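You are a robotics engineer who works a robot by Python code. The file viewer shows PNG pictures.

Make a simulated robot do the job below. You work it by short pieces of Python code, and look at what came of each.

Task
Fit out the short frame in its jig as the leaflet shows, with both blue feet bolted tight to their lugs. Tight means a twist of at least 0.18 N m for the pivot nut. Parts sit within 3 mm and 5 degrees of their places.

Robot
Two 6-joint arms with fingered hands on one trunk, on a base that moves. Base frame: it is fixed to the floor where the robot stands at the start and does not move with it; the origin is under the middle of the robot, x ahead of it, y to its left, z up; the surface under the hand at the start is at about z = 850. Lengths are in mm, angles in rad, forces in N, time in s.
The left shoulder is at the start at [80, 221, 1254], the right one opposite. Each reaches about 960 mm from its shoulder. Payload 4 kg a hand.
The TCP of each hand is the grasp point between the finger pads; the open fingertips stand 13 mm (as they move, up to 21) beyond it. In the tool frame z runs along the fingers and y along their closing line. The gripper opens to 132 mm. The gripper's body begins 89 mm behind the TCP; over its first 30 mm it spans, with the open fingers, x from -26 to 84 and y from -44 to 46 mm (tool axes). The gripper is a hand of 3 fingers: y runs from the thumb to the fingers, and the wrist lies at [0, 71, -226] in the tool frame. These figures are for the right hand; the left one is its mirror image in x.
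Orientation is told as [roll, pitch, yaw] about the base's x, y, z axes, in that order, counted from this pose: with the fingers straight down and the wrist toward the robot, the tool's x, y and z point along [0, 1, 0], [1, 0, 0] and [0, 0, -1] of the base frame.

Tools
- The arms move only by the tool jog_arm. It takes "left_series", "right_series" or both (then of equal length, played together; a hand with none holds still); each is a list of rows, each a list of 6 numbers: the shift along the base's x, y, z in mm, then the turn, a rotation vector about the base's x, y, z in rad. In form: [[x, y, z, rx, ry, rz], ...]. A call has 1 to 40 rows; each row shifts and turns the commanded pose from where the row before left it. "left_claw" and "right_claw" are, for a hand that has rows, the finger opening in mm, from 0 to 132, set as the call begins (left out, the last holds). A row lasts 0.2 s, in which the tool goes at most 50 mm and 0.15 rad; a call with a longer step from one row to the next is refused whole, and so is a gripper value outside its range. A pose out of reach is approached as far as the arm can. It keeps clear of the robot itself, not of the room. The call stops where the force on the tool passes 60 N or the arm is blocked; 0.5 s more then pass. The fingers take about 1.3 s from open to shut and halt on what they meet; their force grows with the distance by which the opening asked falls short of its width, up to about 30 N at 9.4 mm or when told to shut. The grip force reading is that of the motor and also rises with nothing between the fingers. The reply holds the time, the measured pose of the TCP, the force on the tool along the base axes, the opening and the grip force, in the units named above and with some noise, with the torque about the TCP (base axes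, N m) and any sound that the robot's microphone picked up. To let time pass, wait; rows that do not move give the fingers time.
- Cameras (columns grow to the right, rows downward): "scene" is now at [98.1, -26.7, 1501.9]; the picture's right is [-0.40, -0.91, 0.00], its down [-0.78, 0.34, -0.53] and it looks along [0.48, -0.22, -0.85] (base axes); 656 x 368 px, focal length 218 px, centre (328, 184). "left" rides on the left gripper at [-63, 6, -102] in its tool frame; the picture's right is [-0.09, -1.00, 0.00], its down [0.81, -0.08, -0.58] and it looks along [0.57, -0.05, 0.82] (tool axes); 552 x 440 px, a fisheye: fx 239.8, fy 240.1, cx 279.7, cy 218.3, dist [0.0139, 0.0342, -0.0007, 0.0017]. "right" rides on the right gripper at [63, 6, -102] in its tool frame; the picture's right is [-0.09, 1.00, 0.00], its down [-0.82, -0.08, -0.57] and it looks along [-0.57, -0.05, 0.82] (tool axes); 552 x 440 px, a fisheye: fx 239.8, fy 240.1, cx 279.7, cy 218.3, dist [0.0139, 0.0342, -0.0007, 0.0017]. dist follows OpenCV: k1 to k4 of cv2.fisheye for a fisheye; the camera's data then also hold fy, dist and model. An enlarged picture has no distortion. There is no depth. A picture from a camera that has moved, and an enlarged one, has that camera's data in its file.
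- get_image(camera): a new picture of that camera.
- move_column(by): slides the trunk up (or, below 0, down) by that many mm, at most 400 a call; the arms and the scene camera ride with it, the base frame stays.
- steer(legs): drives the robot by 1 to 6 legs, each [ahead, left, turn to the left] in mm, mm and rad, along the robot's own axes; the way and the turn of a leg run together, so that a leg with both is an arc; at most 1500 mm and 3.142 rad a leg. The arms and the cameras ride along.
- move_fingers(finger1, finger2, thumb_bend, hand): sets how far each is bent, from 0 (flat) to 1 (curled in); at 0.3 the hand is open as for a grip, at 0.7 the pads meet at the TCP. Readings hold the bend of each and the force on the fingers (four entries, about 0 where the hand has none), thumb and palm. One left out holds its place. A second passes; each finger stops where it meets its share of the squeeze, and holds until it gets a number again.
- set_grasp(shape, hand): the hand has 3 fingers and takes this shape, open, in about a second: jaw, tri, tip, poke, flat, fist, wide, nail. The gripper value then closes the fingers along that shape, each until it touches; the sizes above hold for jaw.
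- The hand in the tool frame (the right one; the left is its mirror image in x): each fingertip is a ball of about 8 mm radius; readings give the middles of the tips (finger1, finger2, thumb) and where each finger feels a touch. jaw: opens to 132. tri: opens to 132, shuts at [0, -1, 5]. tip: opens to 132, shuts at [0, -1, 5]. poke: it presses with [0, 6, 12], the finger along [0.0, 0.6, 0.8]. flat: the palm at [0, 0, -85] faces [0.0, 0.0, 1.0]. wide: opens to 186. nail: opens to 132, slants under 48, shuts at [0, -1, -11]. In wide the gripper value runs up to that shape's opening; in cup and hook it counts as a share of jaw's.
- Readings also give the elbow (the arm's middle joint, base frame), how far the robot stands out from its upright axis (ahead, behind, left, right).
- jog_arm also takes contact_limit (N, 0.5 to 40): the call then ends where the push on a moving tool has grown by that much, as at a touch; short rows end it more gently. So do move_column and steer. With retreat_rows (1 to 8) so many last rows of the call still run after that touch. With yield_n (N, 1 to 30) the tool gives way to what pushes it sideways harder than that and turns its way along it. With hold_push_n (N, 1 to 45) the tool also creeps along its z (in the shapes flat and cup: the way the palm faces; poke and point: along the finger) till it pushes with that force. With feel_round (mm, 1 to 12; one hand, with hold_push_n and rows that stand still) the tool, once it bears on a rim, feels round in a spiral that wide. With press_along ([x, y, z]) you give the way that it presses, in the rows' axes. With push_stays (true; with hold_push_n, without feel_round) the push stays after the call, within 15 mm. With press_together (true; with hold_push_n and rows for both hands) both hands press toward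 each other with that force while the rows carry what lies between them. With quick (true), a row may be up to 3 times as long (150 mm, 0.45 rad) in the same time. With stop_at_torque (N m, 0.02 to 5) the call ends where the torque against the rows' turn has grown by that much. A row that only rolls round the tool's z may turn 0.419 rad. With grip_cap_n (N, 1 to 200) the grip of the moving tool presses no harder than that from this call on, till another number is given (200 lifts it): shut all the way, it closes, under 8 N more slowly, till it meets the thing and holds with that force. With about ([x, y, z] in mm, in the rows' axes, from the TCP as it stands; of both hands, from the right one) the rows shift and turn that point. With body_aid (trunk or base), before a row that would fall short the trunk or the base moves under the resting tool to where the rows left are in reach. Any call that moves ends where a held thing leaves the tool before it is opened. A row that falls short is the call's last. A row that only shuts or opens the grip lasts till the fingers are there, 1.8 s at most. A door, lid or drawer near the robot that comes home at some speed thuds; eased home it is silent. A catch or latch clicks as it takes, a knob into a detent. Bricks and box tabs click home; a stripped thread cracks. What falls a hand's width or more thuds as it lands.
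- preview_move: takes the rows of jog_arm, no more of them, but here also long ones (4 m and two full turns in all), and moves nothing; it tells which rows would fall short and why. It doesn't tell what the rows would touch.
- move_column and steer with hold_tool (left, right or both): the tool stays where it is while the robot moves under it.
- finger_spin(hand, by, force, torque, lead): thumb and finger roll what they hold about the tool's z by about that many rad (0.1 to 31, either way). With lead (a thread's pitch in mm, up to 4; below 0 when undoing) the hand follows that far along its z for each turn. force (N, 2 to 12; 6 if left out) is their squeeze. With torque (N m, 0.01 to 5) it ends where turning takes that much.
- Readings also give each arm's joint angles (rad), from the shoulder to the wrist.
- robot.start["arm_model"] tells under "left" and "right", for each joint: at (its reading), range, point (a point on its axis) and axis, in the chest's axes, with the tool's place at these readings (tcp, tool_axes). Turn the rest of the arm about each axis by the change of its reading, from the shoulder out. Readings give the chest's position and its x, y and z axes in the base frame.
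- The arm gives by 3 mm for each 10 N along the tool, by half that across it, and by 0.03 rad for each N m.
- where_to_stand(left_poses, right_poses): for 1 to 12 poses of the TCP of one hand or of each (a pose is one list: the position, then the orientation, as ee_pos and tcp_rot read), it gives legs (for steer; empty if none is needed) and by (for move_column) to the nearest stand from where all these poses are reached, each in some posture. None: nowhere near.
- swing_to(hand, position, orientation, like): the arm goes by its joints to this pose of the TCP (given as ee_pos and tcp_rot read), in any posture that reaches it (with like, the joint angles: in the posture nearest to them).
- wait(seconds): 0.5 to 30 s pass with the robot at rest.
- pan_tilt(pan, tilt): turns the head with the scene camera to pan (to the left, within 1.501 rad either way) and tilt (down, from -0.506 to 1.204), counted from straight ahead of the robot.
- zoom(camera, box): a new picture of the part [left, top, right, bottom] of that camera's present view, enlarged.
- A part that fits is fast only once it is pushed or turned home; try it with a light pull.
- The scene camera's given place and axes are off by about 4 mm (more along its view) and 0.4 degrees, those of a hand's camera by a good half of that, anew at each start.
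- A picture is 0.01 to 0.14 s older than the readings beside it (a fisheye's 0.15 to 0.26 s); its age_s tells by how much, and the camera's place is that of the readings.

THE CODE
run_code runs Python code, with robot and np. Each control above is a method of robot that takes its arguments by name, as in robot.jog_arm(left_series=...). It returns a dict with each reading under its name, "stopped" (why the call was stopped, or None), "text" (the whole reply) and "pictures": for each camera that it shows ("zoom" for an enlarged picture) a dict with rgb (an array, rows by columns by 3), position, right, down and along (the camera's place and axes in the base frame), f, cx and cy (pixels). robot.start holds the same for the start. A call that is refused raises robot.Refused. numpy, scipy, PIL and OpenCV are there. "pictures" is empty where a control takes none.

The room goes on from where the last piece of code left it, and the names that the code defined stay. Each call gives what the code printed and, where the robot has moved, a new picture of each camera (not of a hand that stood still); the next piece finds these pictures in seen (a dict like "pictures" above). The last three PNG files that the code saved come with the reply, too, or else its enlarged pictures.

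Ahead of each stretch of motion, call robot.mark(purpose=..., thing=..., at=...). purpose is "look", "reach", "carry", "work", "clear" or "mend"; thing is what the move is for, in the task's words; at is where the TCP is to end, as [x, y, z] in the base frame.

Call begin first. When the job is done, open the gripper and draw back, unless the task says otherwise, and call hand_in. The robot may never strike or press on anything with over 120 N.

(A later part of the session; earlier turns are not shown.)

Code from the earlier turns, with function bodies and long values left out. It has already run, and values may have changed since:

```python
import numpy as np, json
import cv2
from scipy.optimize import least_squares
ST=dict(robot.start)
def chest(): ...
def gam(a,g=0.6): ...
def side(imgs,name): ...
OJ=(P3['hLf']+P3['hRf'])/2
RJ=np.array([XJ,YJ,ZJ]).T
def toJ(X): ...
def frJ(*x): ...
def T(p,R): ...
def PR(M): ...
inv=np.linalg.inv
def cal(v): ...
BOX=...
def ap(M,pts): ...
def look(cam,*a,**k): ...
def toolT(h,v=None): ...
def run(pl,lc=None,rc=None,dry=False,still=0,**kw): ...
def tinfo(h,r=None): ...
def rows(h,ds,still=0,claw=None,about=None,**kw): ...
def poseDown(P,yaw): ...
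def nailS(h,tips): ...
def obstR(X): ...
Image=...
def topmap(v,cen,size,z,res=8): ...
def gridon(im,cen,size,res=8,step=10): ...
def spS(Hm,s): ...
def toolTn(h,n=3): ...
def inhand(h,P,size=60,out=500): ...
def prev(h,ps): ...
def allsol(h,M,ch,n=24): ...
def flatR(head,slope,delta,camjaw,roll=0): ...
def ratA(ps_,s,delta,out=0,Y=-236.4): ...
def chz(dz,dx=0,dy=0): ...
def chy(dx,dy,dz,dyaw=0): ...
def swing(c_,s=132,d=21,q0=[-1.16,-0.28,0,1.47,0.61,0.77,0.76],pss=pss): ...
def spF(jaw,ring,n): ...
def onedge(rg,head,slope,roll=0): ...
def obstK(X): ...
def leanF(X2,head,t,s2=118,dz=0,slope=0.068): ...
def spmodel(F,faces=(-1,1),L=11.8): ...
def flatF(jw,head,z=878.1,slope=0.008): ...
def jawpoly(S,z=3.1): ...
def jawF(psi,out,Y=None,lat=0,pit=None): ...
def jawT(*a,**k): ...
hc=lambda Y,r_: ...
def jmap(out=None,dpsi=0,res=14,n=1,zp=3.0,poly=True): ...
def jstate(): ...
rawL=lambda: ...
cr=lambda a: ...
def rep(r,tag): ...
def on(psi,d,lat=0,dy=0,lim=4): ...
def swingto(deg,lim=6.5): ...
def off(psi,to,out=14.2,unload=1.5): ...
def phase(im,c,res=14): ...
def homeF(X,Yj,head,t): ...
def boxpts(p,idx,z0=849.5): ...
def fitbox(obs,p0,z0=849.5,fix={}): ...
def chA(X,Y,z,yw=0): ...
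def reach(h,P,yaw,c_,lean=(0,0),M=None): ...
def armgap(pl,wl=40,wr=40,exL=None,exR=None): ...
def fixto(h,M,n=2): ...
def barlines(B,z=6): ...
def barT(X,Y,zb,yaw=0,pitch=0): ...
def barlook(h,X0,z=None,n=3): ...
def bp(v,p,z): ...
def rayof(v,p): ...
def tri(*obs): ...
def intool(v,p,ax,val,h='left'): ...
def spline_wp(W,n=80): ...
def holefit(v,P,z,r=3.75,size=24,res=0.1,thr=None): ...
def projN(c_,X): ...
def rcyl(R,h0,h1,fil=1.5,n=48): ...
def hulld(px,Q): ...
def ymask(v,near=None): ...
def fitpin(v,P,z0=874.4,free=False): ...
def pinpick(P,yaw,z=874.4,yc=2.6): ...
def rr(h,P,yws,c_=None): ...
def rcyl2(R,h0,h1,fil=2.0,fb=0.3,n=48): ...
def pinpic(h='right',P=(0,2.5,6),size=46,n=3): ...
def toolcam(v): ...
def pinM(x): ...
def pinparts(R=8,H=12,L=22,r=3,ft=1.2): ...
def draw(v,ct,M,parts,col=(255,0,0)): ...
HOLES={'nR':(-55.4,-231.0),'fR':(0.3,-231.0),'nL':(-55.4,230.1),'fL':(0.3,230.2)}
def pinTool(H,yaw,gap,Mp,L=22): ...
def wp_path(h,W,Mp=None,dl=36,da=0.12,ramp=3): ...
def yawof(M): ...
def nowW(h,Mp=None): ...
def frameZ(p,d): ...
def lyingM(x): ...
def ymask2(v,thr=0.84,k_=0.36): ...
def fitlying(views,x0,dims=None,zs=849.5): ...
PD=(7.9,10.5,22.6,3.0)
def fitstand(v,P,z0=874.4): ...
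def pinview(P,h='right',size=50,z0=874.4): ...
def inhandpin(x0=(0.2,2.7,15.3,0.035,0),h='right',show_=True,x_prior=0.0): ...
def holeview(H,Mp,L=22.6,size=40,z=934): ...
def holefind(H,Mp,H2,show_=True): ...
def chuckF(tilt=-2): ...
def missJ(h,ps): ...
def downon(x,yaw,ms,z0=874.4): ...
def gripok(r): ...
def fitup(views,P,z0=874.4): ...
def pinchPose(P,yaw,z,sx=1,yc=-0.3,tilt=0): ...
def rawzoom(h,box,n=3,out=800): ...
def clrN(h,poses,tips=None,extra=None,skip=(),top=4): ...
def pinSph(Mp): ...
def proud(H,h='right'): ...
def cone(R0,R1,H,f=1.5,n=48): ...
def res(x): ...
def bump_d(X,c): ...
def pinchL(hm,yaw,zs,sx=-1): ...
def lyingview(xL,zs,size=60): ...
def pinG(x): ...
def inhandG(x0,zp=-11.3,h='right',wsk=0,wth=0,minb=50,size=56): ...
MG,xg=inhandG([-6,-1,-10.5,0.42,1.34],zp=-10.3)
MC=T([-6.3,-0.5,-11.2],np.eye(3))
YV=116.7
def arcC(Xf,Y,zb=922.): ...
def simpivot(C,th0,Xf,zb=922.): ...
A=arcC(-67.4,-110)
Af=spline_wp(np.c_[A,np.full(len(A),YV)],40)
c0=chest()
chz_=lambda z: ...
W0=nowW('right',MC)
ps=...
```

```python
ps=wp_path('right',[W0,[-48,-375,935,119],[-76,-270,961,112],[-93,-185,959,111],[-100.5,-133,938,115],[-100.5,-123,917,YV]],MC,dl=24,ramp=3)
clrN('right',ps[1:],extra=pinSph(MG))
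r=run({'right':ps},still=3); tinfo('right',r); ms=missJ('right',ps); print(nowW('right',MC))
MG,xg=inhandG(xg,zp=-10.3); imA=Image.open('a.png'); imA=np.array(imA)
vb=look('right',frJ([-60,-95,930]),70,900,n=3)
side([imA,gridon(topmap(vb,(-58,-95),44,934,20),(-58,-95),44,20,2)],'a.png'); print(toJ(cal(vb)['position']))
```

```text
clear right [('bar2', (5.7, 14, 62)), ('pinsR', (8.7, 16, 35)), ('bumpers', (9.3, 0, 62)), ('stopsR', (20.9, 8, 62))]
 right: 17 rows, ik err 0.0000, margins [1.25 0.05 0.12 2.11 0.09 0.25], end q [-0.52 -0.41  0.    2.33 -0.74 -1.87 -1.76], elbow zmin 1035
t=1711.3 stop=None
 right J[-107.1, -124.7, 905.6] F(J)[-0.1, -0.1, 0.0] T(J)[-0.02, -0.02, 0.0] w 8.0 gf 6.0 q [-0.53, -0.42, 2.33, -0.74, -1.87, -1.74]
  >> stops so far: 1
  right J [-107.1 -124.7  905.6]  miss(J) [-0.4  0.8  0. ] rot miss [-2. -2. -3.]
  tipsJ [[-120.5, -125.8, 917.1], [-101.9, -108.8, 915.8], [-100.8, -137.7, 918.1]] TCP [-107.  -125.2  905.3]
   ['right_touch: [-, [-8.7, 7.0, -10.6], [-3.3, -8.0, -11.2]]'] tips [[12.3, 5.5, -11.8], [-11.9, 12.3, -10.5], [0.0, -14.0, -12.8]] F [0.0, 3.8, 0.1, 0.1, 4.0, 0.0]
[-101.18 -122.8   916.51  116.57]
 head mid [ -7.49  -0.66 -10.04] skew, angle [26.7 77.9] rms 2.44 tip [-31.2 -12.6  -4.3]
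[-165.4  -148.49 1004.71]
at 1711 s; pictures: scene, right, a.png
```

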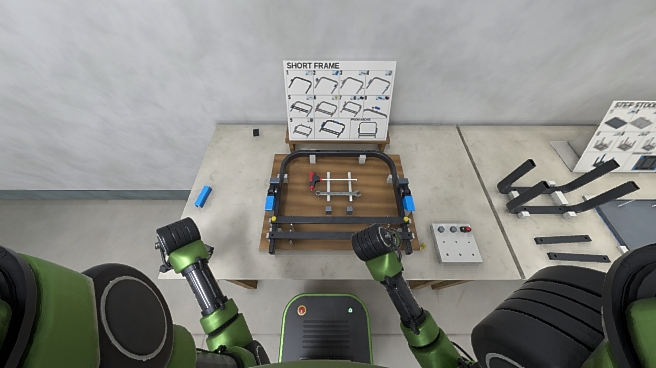

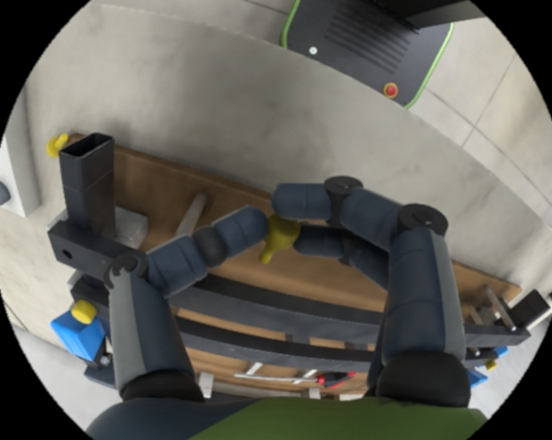

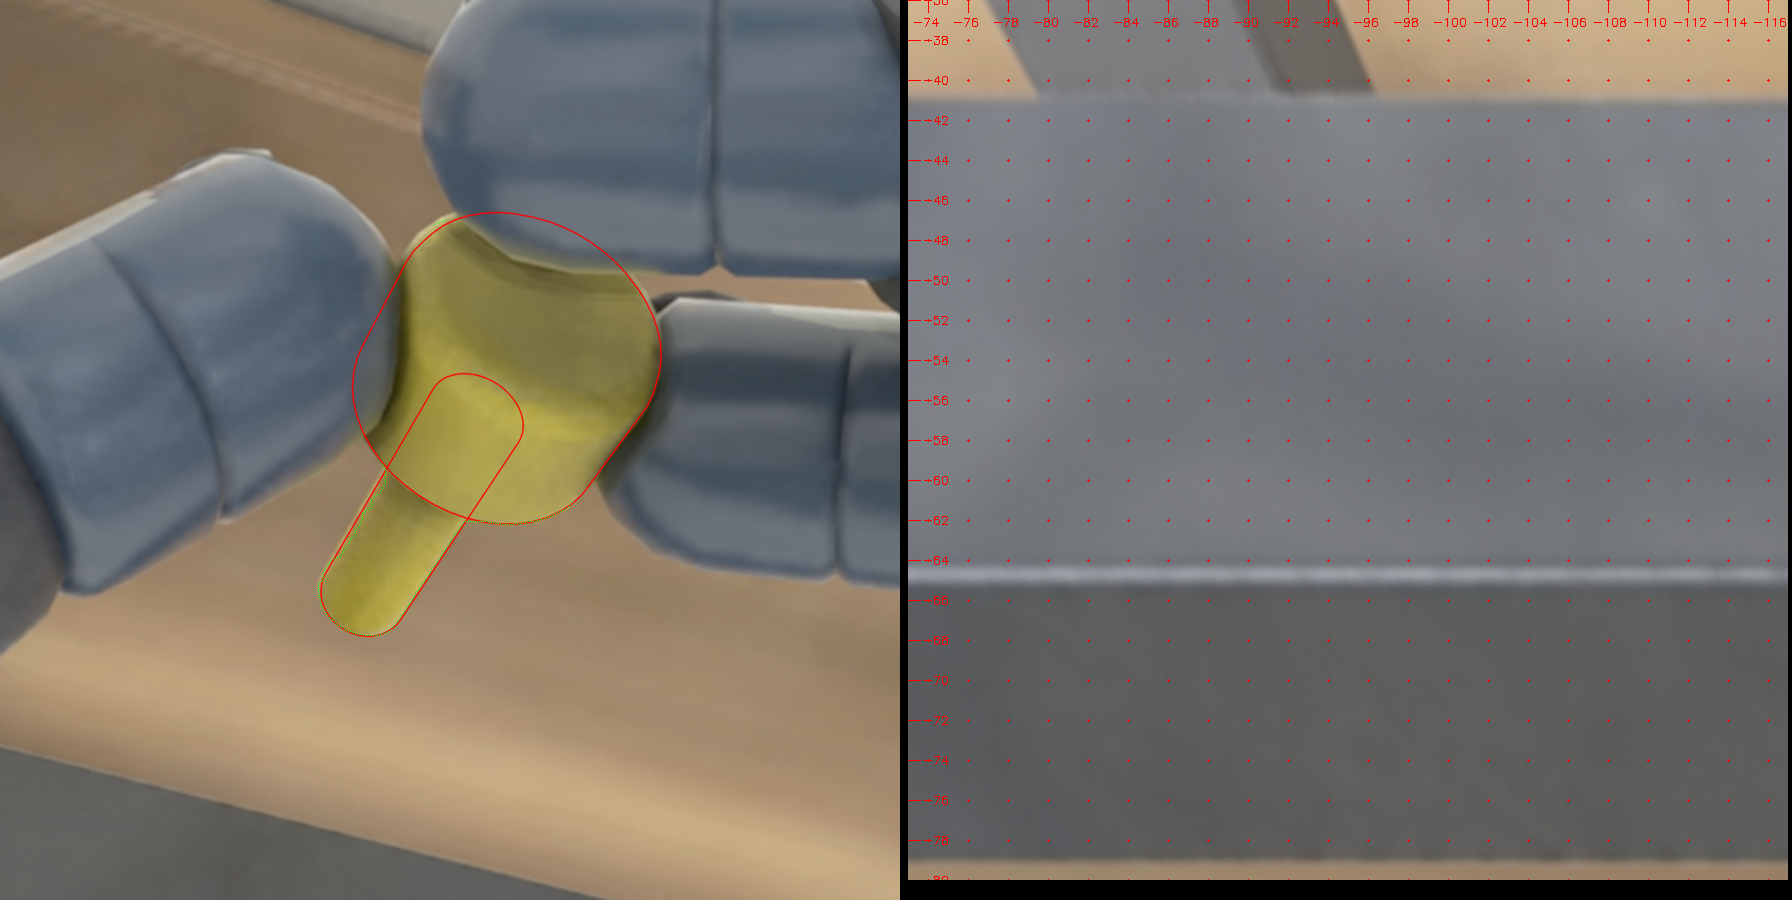

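```python
Xf=-65.6; A=arcC(Xf,-123,922.5); C0=nowW('right',MC)[:3]
A=np.vstack([C0+ms*[-0.6,-0.6,0],[-95,-123,917.2],[Xf-23.5,-123,918.5],A[1:-2]]); print(A.round(1).tolist())
robot.mark(purpose="mend", thing="yellow pin (turn it upright against the bar's edge)", at=(poseDown(A[-1],YV)@inv(MC))[:3,3].round(1).tolist())
S_=spline_wp(np.c_[A,np.zeros(len(A))],14)[:,:3]; D=np.diff(S_,axis=0); print(np.linalg.norm(D,axis=1).round(1))
r=rows('right',list(D),still=2,contact_limit=4); tinfo('right',r); print(nowW('right',MC))
v=look('right',ap(toolT('right'),[[-8,-1,0]])[0],64,900,n=2); ct=toolcam(v)
side([draw(v,ct,pinG([-6.5,-0.7,-10.2,0.46,0.26]),pinparts(*PD,ft=0.9))],'a.png')
```

```text
[[-101.0, -123.3, 916.5], [-95.0, -123.0, 917.2], [-89.1, -123.0, 918.5], [-87.1, -123.0, 922.5], [-86.4, -123.0, 928.1], [-84.7, -123.0, 933.5], [-81.9, -123.0, 938.8], [-77.8, -123.0, 943.7], [-73.9, -123.0, 948.2]]
[3.6 3.6 3.8 3.  3.7 3.6 3.5 3.5 3.6 3.5 3.6 3.5 3.5]
t=1714.8 stop=None
 right J[-79.2, -123.7, 935.2] F(J)[-0.5, 0.5, 0.4] T(J)[-0.0, 0.02, 0.03] w 7.7 gf 6.0 q [-0.48, -0.32, 2.35, -0.76, -1.93, -1.87]
  >> stops so far: 1
  tipsJ [[-92.4, -124.8, 947.7], [-73.8, -107.9, 946.4], [-72.7, -136.8, 948.8]] TCP [ -78.9 -124.3  935.9]
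   ['right_touch: [[4.7, 3.0, -13.3], [-7.6, 5.6, -11.1], [-2.0, -7.3, -12.1]]'] tips [[12.3, 5.5, -11.8], [-11.9, 12.3, -10.5], [0.0, -14.0, -12.8]] F [0.5, 3.6, 0.0, 0.0, 3.2, 0.1]
[ -73.08 -121.87  947.14  116.54]
at 1715 s; pictures: scene, right, a.png
```

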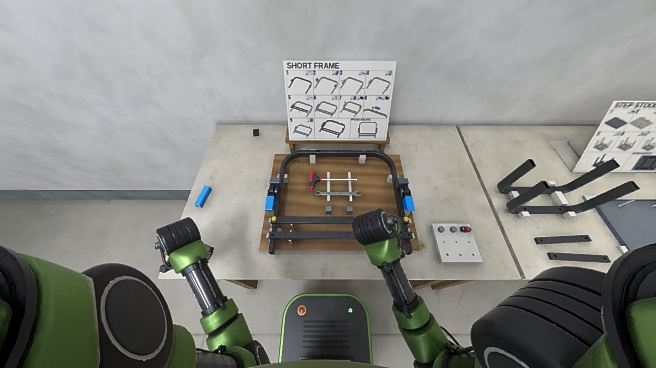

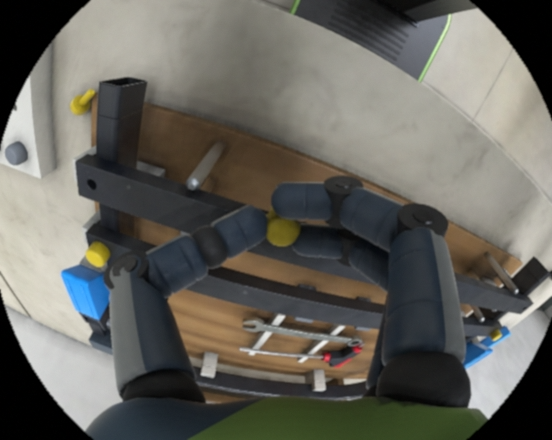

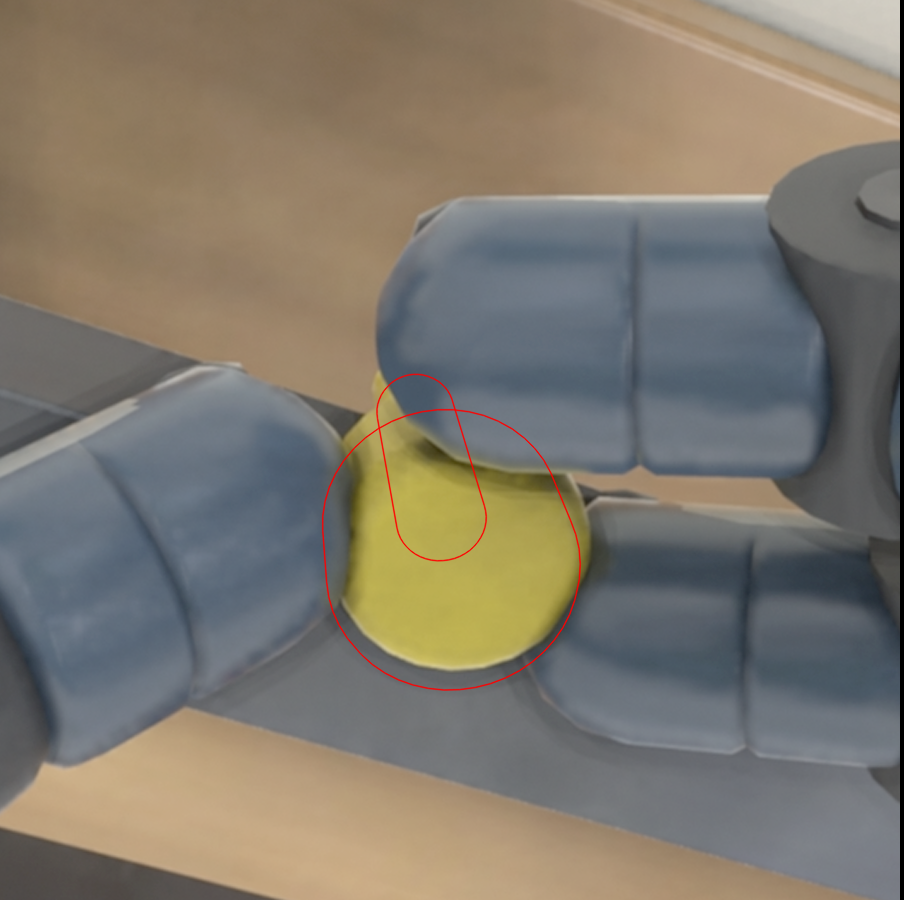

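```python
v=look('right',ap(toolT('right'),[[-5,-1,-5]])[0],36,900,n=4); ct=toolcam(v); im=gam(v['rgb'],0.6).copy()
for k in range(0,900,100): cv2.line(im,(k,0),(k,10),(255,0,0),1); cv2.line(im,(0,k),(10,k),(255,0,0),1)
vb=look('right',frJ([-60,-165,930]),70,900,n=3)
side([im,gridon(topmap(vb,(-62,-160),44,934,20),(-62,-160),44,20,2)],'a.png'); print(toJ(cal(vb)['position']))
```

```text
[-137.45 -147.56 1035.24]
at 1715 s; pictures: a.png
```

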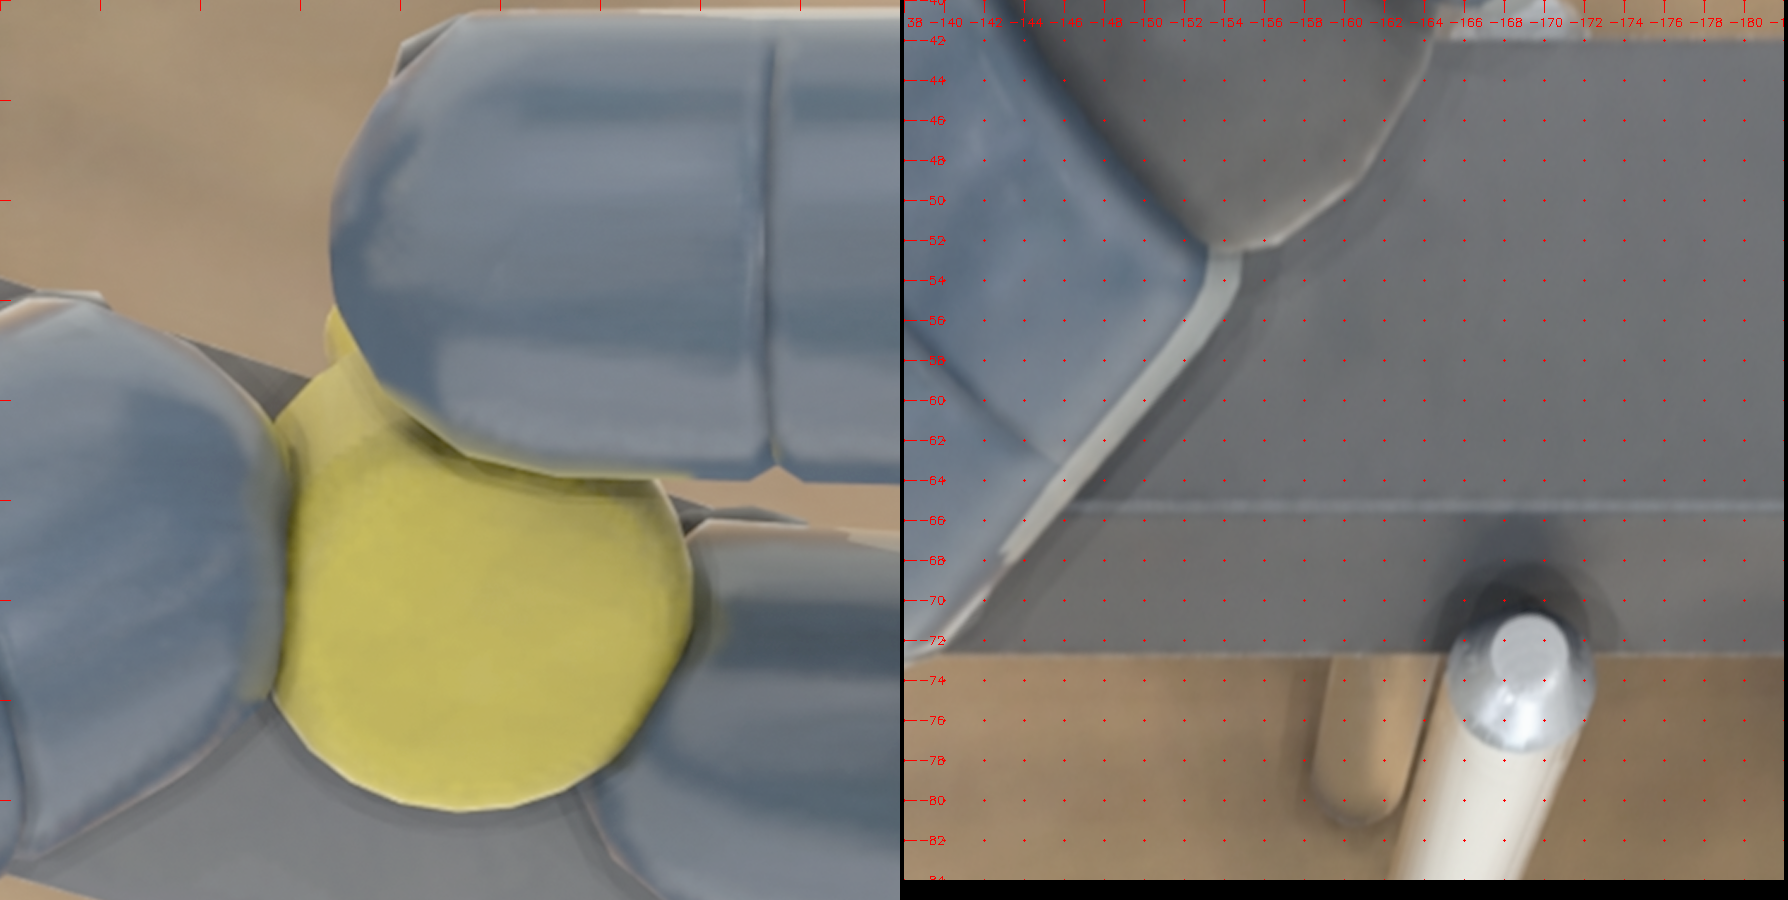

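```python
HP=np.array([(275,700),(310,750),(350,781),(400,803),(460,811),(515,806),(570,789),(612,764),(691,600),(690,560),(678,515),(660,482),(278,415),(300,392),(325,372),(350,353)],float)
SP=np.array([(326,335),(329,317),(335,305),(329,358)],float)
Mt=toolT('right',v); a_,b_=pinparts(*PD,ft=0.9); TT=np.array([[4.7,3.0,-13.3],[-7.6,5.6,-11.1],[-2.0,-7.3,-12.1]])
def res(x,wb=1):
    M=pinM(x); L=ap(inv(M),TT); sh=(ap(Mt@M,[[0,0,s] for s in np.linspace(5,21.7,20)])-OJ)@RJ
    d=np.hypot(np.maximum(0,-65.6-sh[:,0]),np.maximum(0,922.3-sh[:,2])).min()-3
    return np.r_[hulld(projN(ct,ap(M,a_)),HP)/3,hulld(projN(ct,ap(M,b_)),SP)/3,(np.hypot(L[:,0],L[:,1])-7.7)/0.6,wb*d/0.8]
for wb in(0,1):
    s=least_squares(res,[-4,-1,-6,0.1,-0.2],x_scale=[1,1,1,.03,.03],args=(wb,)); M=pinM(s.x)
    print(s.x[:3].round(2),np.degrees(s.x[3:]).round(1),'rms',np.sqrt(np.mean(s.fun**2)).round(2),s.fun[-4:].round(1),'origin J',toJ((Mt@M)[:3,3]).round(1),'tip J',toJ(ap(Mt@M,[[0,0,22.6]])[0]).round(1))
side([draw(v,ct,M,(a_,b_))],'a.png'); Mpin=M
```

```text
[-4.53 -0.74 -7.29] [  7.7 -13.1] rms 0.46 [ 0.6 -1.1 -0.6  0. ] origin J [ -74.5 -122.9  943.2] tip J [ -68.6 -123.3  921.4]
[-4.54 -0.74 -7.28] [  7.7 -13.1] rms 0.47 [ 0.6 -1.1 -0.6  0.2] origin J [ -74.5 -122.9  943.2] tip J [ -68.5 -123.3  921.4]
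at 1715 s; pictures: a.png
```

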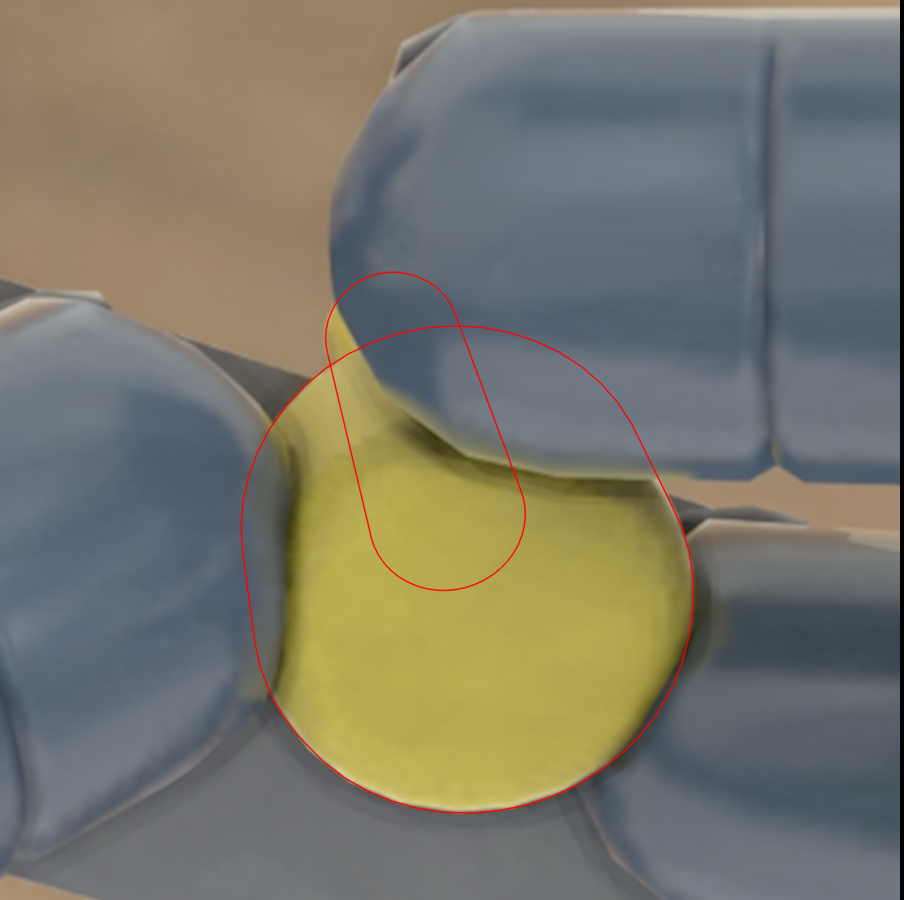

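```python
r=rows('right',[(2,0,2),(1.8,0,2),(1.5,0,1.5),(1.0,0,1)],still=3,contact_limit=4); tinfo('right',r); print(nowW('right',MC))
def pinfit2(x0,h='right',face=None,edge=2.6,wt=1.0):
    Mt=toolT(h); v=look(h,ap(Mt@pinM(x0),[[0,0,3]])[0],40,900,n=4); ct=toolcam(v); Mt=toolT(h,v); a_,b_=pinparts(*PD,ft=0.9)
    c=ymask2(v,k_=0.3); S=nailS(h,ST[h+'_fingertips']); keep=np.ones(len(c),bool); dh=np.linalg.norm(np.array(x0[:3])-[0,0,9]-ct['position'])
    im=cv2.GaussianBlur(v['rgb'].astype(np.float32),(0,0),1.5); t=np.roll(c,-6,0)-np.roll(c,6,0); t/=np.linalg.norm(t,axis=1)[:,None]+1e-9; nrm=np.c_[-t[:,1],t[:,0]]
    if ((c-c.mean(0))*nrm).sum()<0: nrm=-nrm
    for s_i in S[:42]:
        q=projN(ct,[s_i[:3]])[0]; dist=np.linalg.norm(s_i[:3]-ct['position'])
        if dist<dh+3: keep&=np.linalg.norm(c-q,axis=1)>(s_i[3]+edge)*ct['f']/dist
    c=c[keep][::4]; TT=np.array([t_ for t_ in ST.get(h+'_touch',[]) if isinstance(t_,list)],float).reshape(-1,3)
    def res(x):
        M=pinM(x); L=ap(inv(M),TT); o=[np.minimum(hulld(projN(ct,ap(M,a_)),c),hulld(projN(ct,ap(M,b_)),c))/6,(np.hypot(L[:,0],L[:,1])-7.7)/0.6,[(x[2]-x0[2])/1.0],(x[3:]-np.array(x0[3:]))/0.15]
        if face is not None: o.append([wt*(toJ(ap(Mt@M,[[0,0,21.5]])[0])[0]-face)/0.5])
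        return np.concatenate(o)
    s=least_squares(res,x0,x_scale=[1,1,1,.03,.03],loss='soft_l1'); M=pinM(s.x)
    print(' pin',s.x[:3].round(2),np.degrees(s.x[3:]).round(1),'rms',np.sqrt(np.mean(s.fun**2)).round(2),'origin J',toJ((Mt@M)[:3,3]).round(1),'tip J',toJ(ap(Mt@M,[[0,0,22.6]])[0]).round(1))
    o=draw(v,ct,M,(a_,b_))
    for p in c: cv2.circle(o,(int(p[0]),int(p[1])),1,(0,255,0),-1)
    return M,s.x,o
print(ST.get('right_touch'))
Mpin,xp,o=pinfit2([-4,-0.5,-7,0.02,-0.03])
vb=look('right',frJ([-60,-165,930]),70,900,n=3)
side([o,gridon(topmap(vb,(-62,-160),44,934,20),(-62,-160),44,20,2)],'a.png')
```

```text
t=1716.3 stop=None
 right J[-72.8, -124.3, 941.6] F(J)[0.2, -0.2, 0.3] T(J)[-0.04, 0.0, -0.02] w 5.7 gf 5.6 q [-0.47, -0.3, 2.35, -0.76, -1.94, -1.9]
  >> stops so far: 1
  tipsJ [[-85.1, -126.4, 955.1], [-67.8, -108.5, 952.7], [-66.6, -137.0, 953.6]] TCP [ -72.9 -124.8  942.3]
   ['right_touch: [[4.8, 1.7, -11.6], [-7.9, 6.3, -10.9], [-2.1, -6.7, -13.1]]'] tips [[11.6, 4.0, -12.9], [-11.9, 12.3, -10.5], [-0.2, -13.7, -11.3]] F [0.5, 4.1, 0.0, 0.0, 4.2, 0.1]
[ -67.08 -122.43  953.46  116.58]
[[4.8, 1.7, -11.6], [-7.9, 6.3, -10.9], [-2.1, -6.7, -13.1]]
 pin [-3.23 -0.13 -7.22] [ 7.4 -6.7] rms 0.24 origin J [ -70.  -123.5  949.5] tip J [ -66.3 -124.9  927.2]
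at 1716 s; pictures: scene, right, a.png
```

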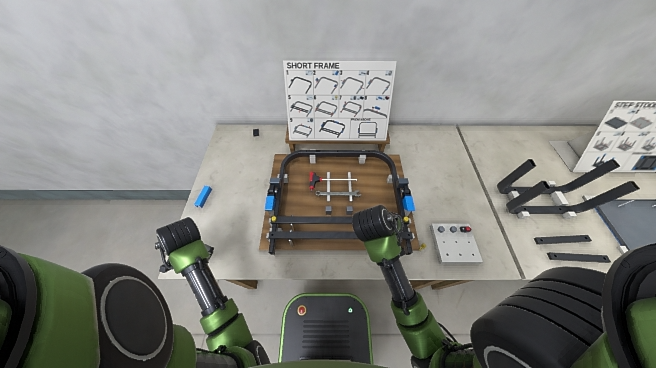

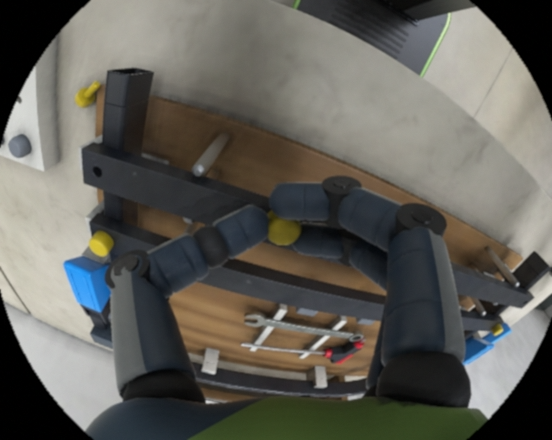

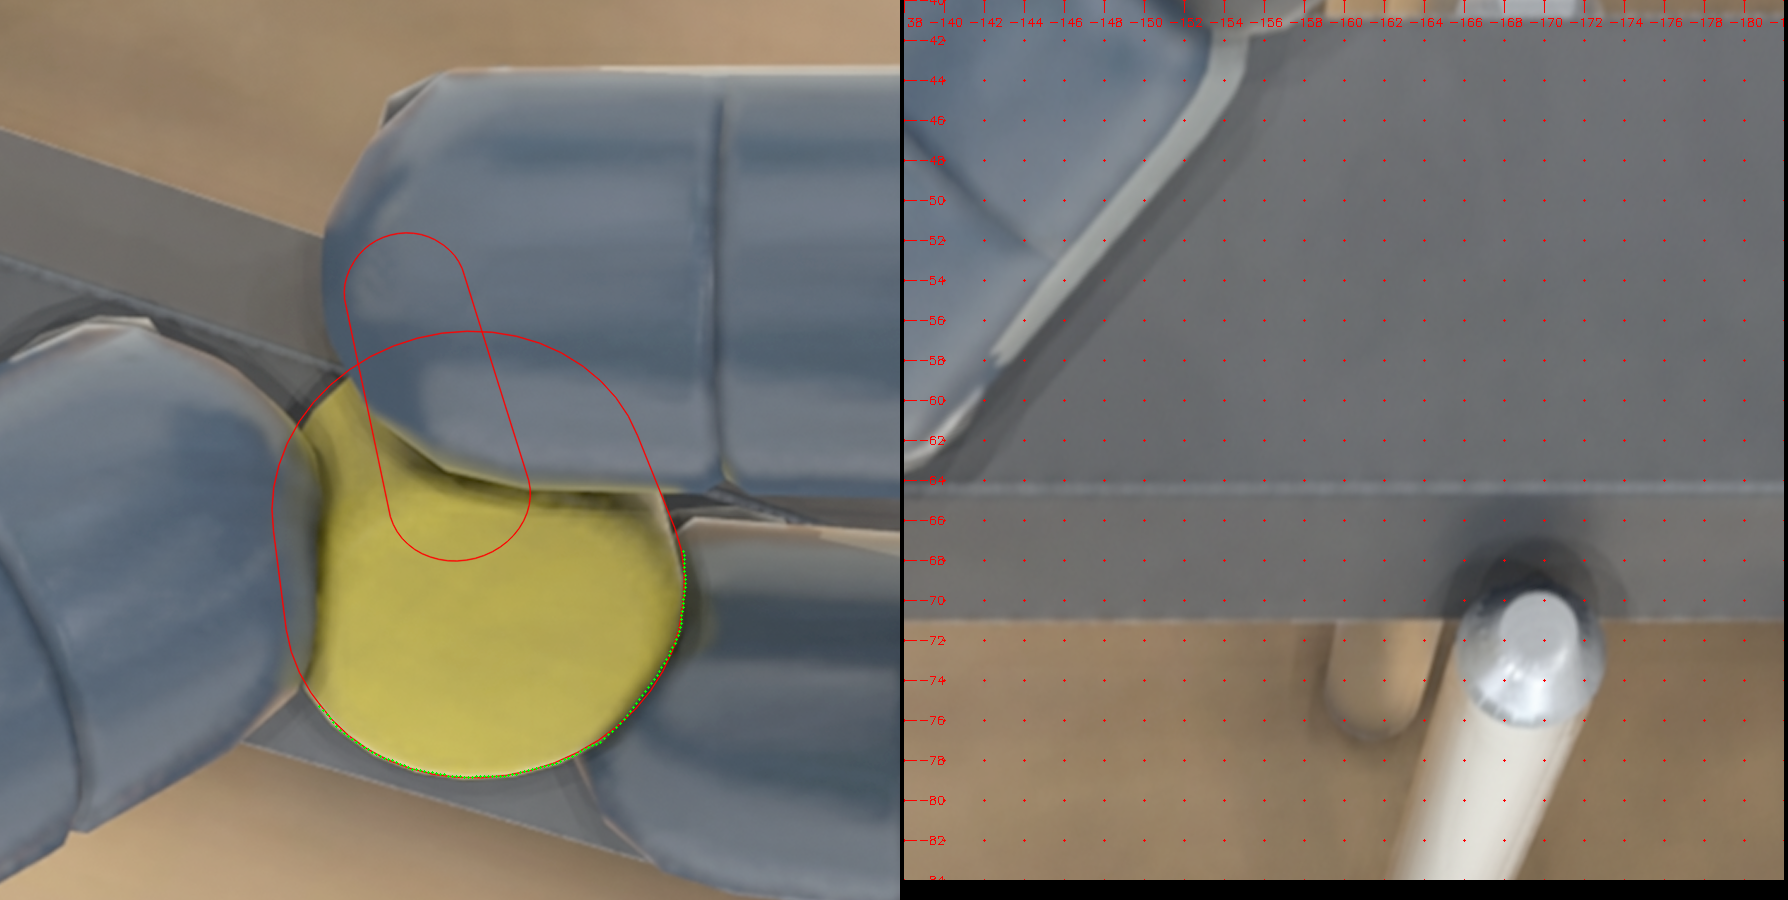

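```python
v=look('right',ap(toolT('right')@pinM([-4,-0.5,-7,0.02,-0.03]),[[0,0,3]])[0],40,900,n=4); ct=toolcam(v); Mt=toolT('right',v)
im=gam(v['rgb'],0.6).copy(); c=ymask2(v,k_=0.3)
# follow the yellow outline where it is free: top arc, lower rim bit, right flank
sel=lambda x0,x1,y0,y1:c[(c[:,0]>x0)&(c[:,0]<x1)&(c[:,1]>y0)&(c[:,1]<y1)]
print(c[:,0].max(),c[:,1].max(),c[:,1].min())
for p in c: im[int(p[1]),int(p[0])]=(255,0,0)
side([im],'a.png')
```

```text
685.5 777.5 379.5
at 1716 s; pictures: a.png
```

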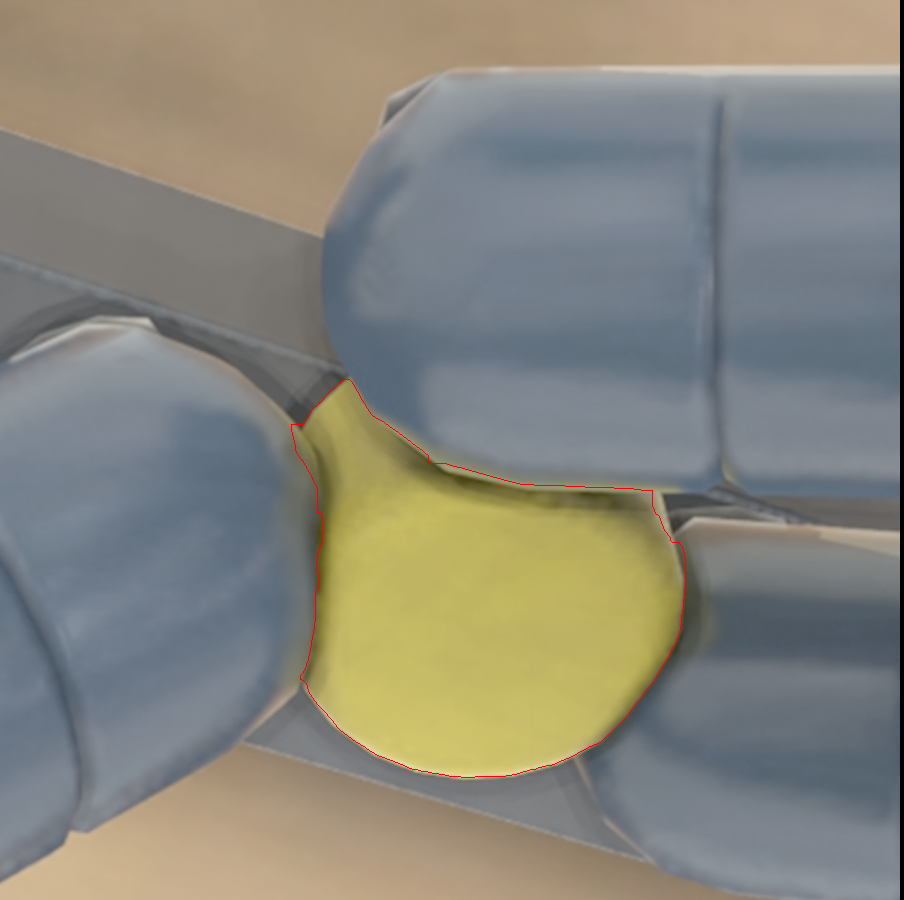

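```python
HP=np.vstack([sel(312,700,590,800)[::25][lambda:None] if False else np.array([p for p in c[::22] if p[1]>700 or (p[0]>660 and p[1]>580)]),[(304,425),(315,410),(330,395),(346,379),(663,495),(672,530)]*1])
TT=np.array(ST['right_touch'],float)
def res(x,wb=1):
    M=pinM(x); L=ap(inv(M),TT)
    return np.r_[hulld(projN(ct,ap(M,a_)),HP)/2.5,(np.hypot(L[:,0],L[:,1])-7.7)/0.6,(x[2]+7.3)/1.0,wb*(toJ(ap(Mt@M,[[0,0,21.5]])[0])[0]+68.0)/0.5]
for wb in(0,1):
    s=least_squares(res,[-4,-1,-7,0.05,-0.1],x_scale=[1,1,1,.03,.03],args=(wb,)); M=pinM(s.x)
    print(s.x[:3].round(2),np.degrees(s.x[3:]).round(1),'rms',np.sqrt(np.mean(s.fun**2)).round(2),s.fun[-5:].round(1),'origin J',toJ((Mt@M)[:3,3]).round(1),'tip J',toJ(ap(Mt@M,[[0,0,22.6]])[0]).round(1))
side([draw(v,ct,M,(a_,b_))],'a.png'); Mpin=M; xp=s.x
```

```text
[-3.47  0.24 -6.85] [ 4.2 -5.7] rms 0.43 [ 0.2 -0.3 -0.5  0.5  0. ] origin J [ -69.9 -123.   949.1] tip J [ -67.2 -123.6  926.7]
[-3.42  0.26 -6.76] [ 4.1 -4.1] rms 0.44 [ 0.4 -0.4 -0.4  0.5  0.2] origin J [ -70.  -123.1  949. ] tip J [ -67.8 -123.8  926.5]
at 1716 s; pictures: a.png
```

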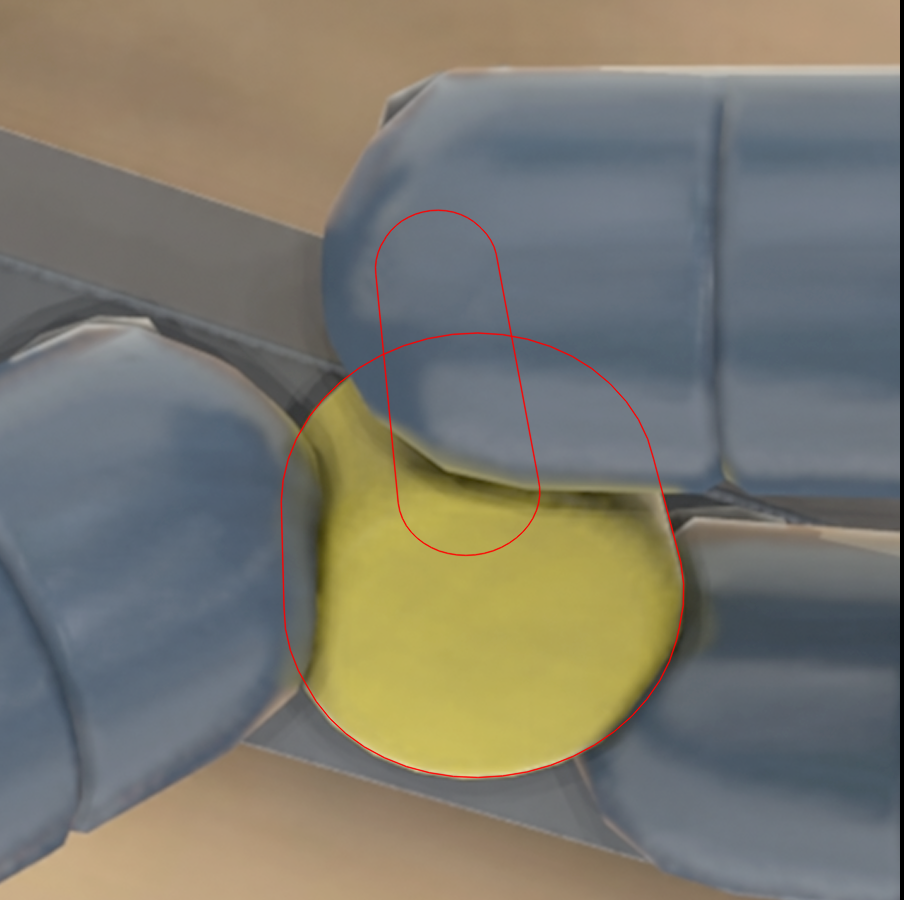

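```python
H=HOLES['nR']; H2=HOLES['fR']; YH=122; W0=nowW('right',Mpin); print(W0)
ps=wp_path('right',[W0,W0+[-2,-2,9,0],[-68,-150,967,119],[-58,-205,967,122],[H[0]+1.3,H[1]+0.3,962,YH]],Mpin,dl=16,ramp=3)
print(len(ps)); clrN('right',ps[1:],extra=pinSph(Mpin))
robot.mark(purpose="carry", thing="yellow pin", at=pinTool(H,YH,-18,Mpin,22.6)[:3,3].round(1).tolist())
r=run({'right':ps},still=3); tinfo('right',r); ms=missJ('right',ps)
def holefind2(H,Mp):
    v=look('right',frJ([H[0]-2,H[1]-2,934]),56,900,n=3); Mt=toolT('right',v); ct=toolcam(v)
    tip=toJ(ap(Mt@Mp,[[0,0,PD[2]]])[0]); print(' tip',tip.round(2),'cam',toJ(cal(v)['position']).round(1),'axis',np.degrees(RJ.T@(Mt@Mp)[:3,2])[:2].round(1))
    side([draw(v,ct,Mp,pinparts(*PD,ft=0.9)),gridon(topmap(v,H,36,934,25),H,36,25,2)],'a.png'); return v,tip
v,tip=holefind2(H,Mpin)
```

```text
[ -69.99 -123.05  949.02  116.44]
12
 clear right [('bar2', (-1.5, 0, 62)), ('stopsR', (12.2, 10, 62)), ('pinsR', (14.3, 4, 62)), ('tubeR', (15.3, 10, 62))]
 right: 11 rows, ik err 0.0000, margins [1.41 0.17 0.17 2.1  0.05 0.61], end q [ 0.02 -0.25  0.    2.37 -0.56 -1.76 -2.39], elbow zmin 1038
t=1719.2 stop=None
 right J[-58.2, -231.2, 955.9] F(J)[-0.2, 0.1, -0.9] T(J)[-0.02, -0.0, 0.01] w 5.8 gf 6.2 q [0.03, -0.26, 2.38, -0.56, -1.76, -2.39]
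  >> stops so far: 1
  right J [ -58.2 -231.2  955.9]  miss(J) [-0.8  0.9  1.1] rot miss [ 3. -5.  1.]
  tipsJ [[-68.8, -234.9, 970.1], [-53.5, -214.9, 966.9], [-49.5, -243.2, 966.5]] TCP [ -58.  -231.4  956.3]
   ['right_touch: [[5.4, 2.4, -13.2], [-7.9, 7.0, -11.1], [-1.8, -7.7, -11.2]]'] tips [[11.9, 3.7, -12.8], [-11.9, 12.3, -10.5], [-0.2, -13.7, -11.3]] F [0.6, 4.3, 0.0, 0.1, 4.4, 0.0]
 tip [ -54.57 -229.43  940.22] cam [-104.  -263.1 1059.8] axis [0.1 0.3]
at 1719 s; pictures: scene, right, a.png
```

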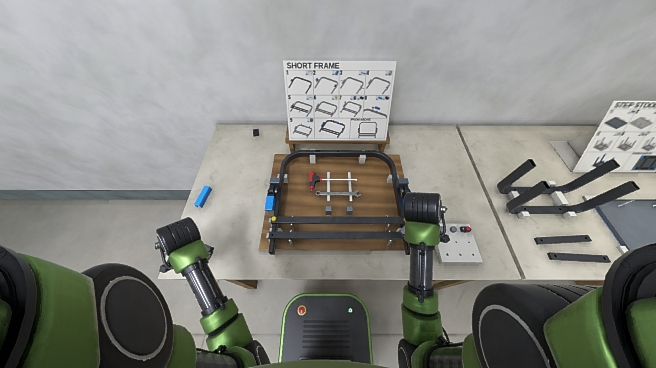

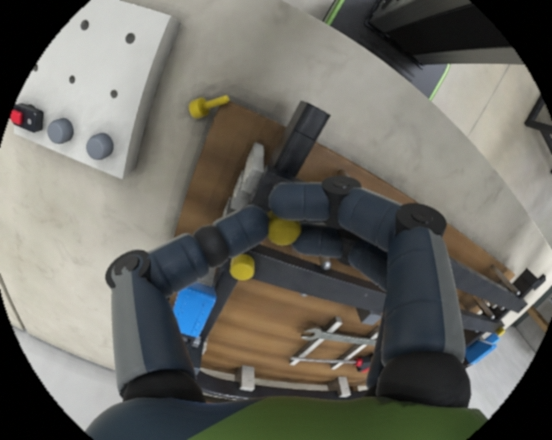

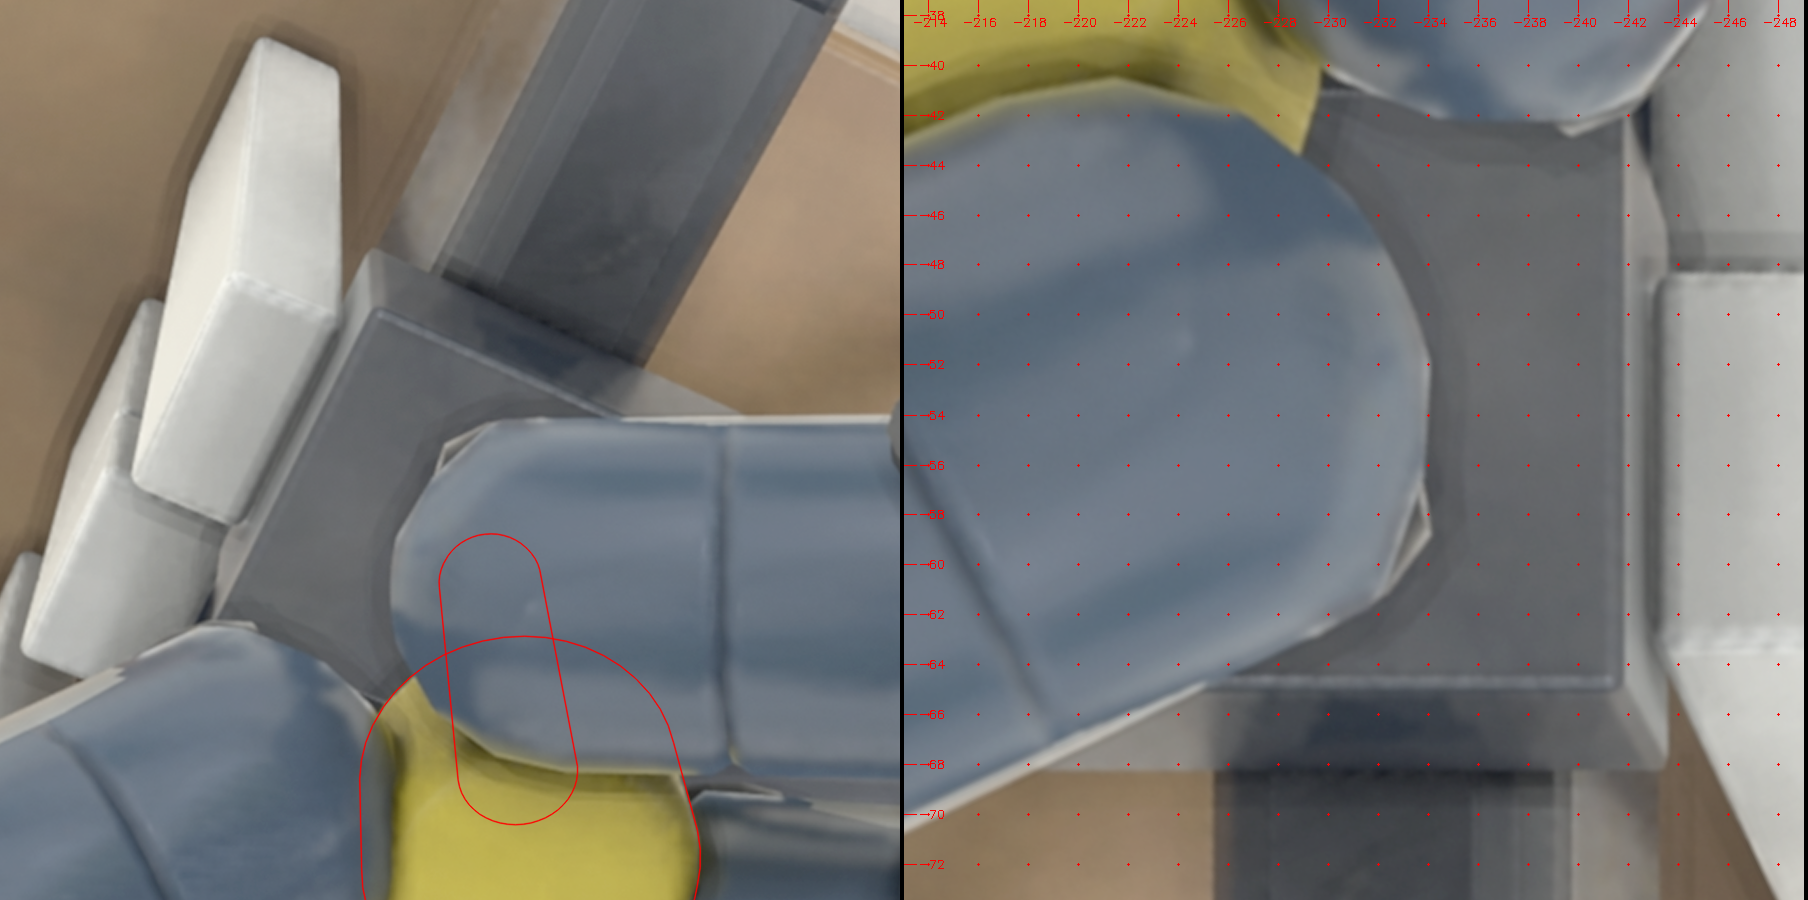

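```python
r=rows('right',[(0.7,-0.2,-1.5),(0,0,-1.2)],still=3); v,tip=holefind2(H,Mpin)
```

```text
t=1720.3 stop=None
 right J[-57.6, -230.2, 954.3] F(J)[0.0, -0.3, 0.2] T(J)[-0.04, 0.0, 0.03] w 5.8 gf 7.0 q [0.03, -0.26, 2.37, -0.56, -1.75, -2.38]
  >> stops so far: 1
 tip [ -53.92 -228.84  937.95] cam [-103.2 -262.3 1057.6] axis [0.1 0.2]
at 1720 s; pictures: scene, a.png
```

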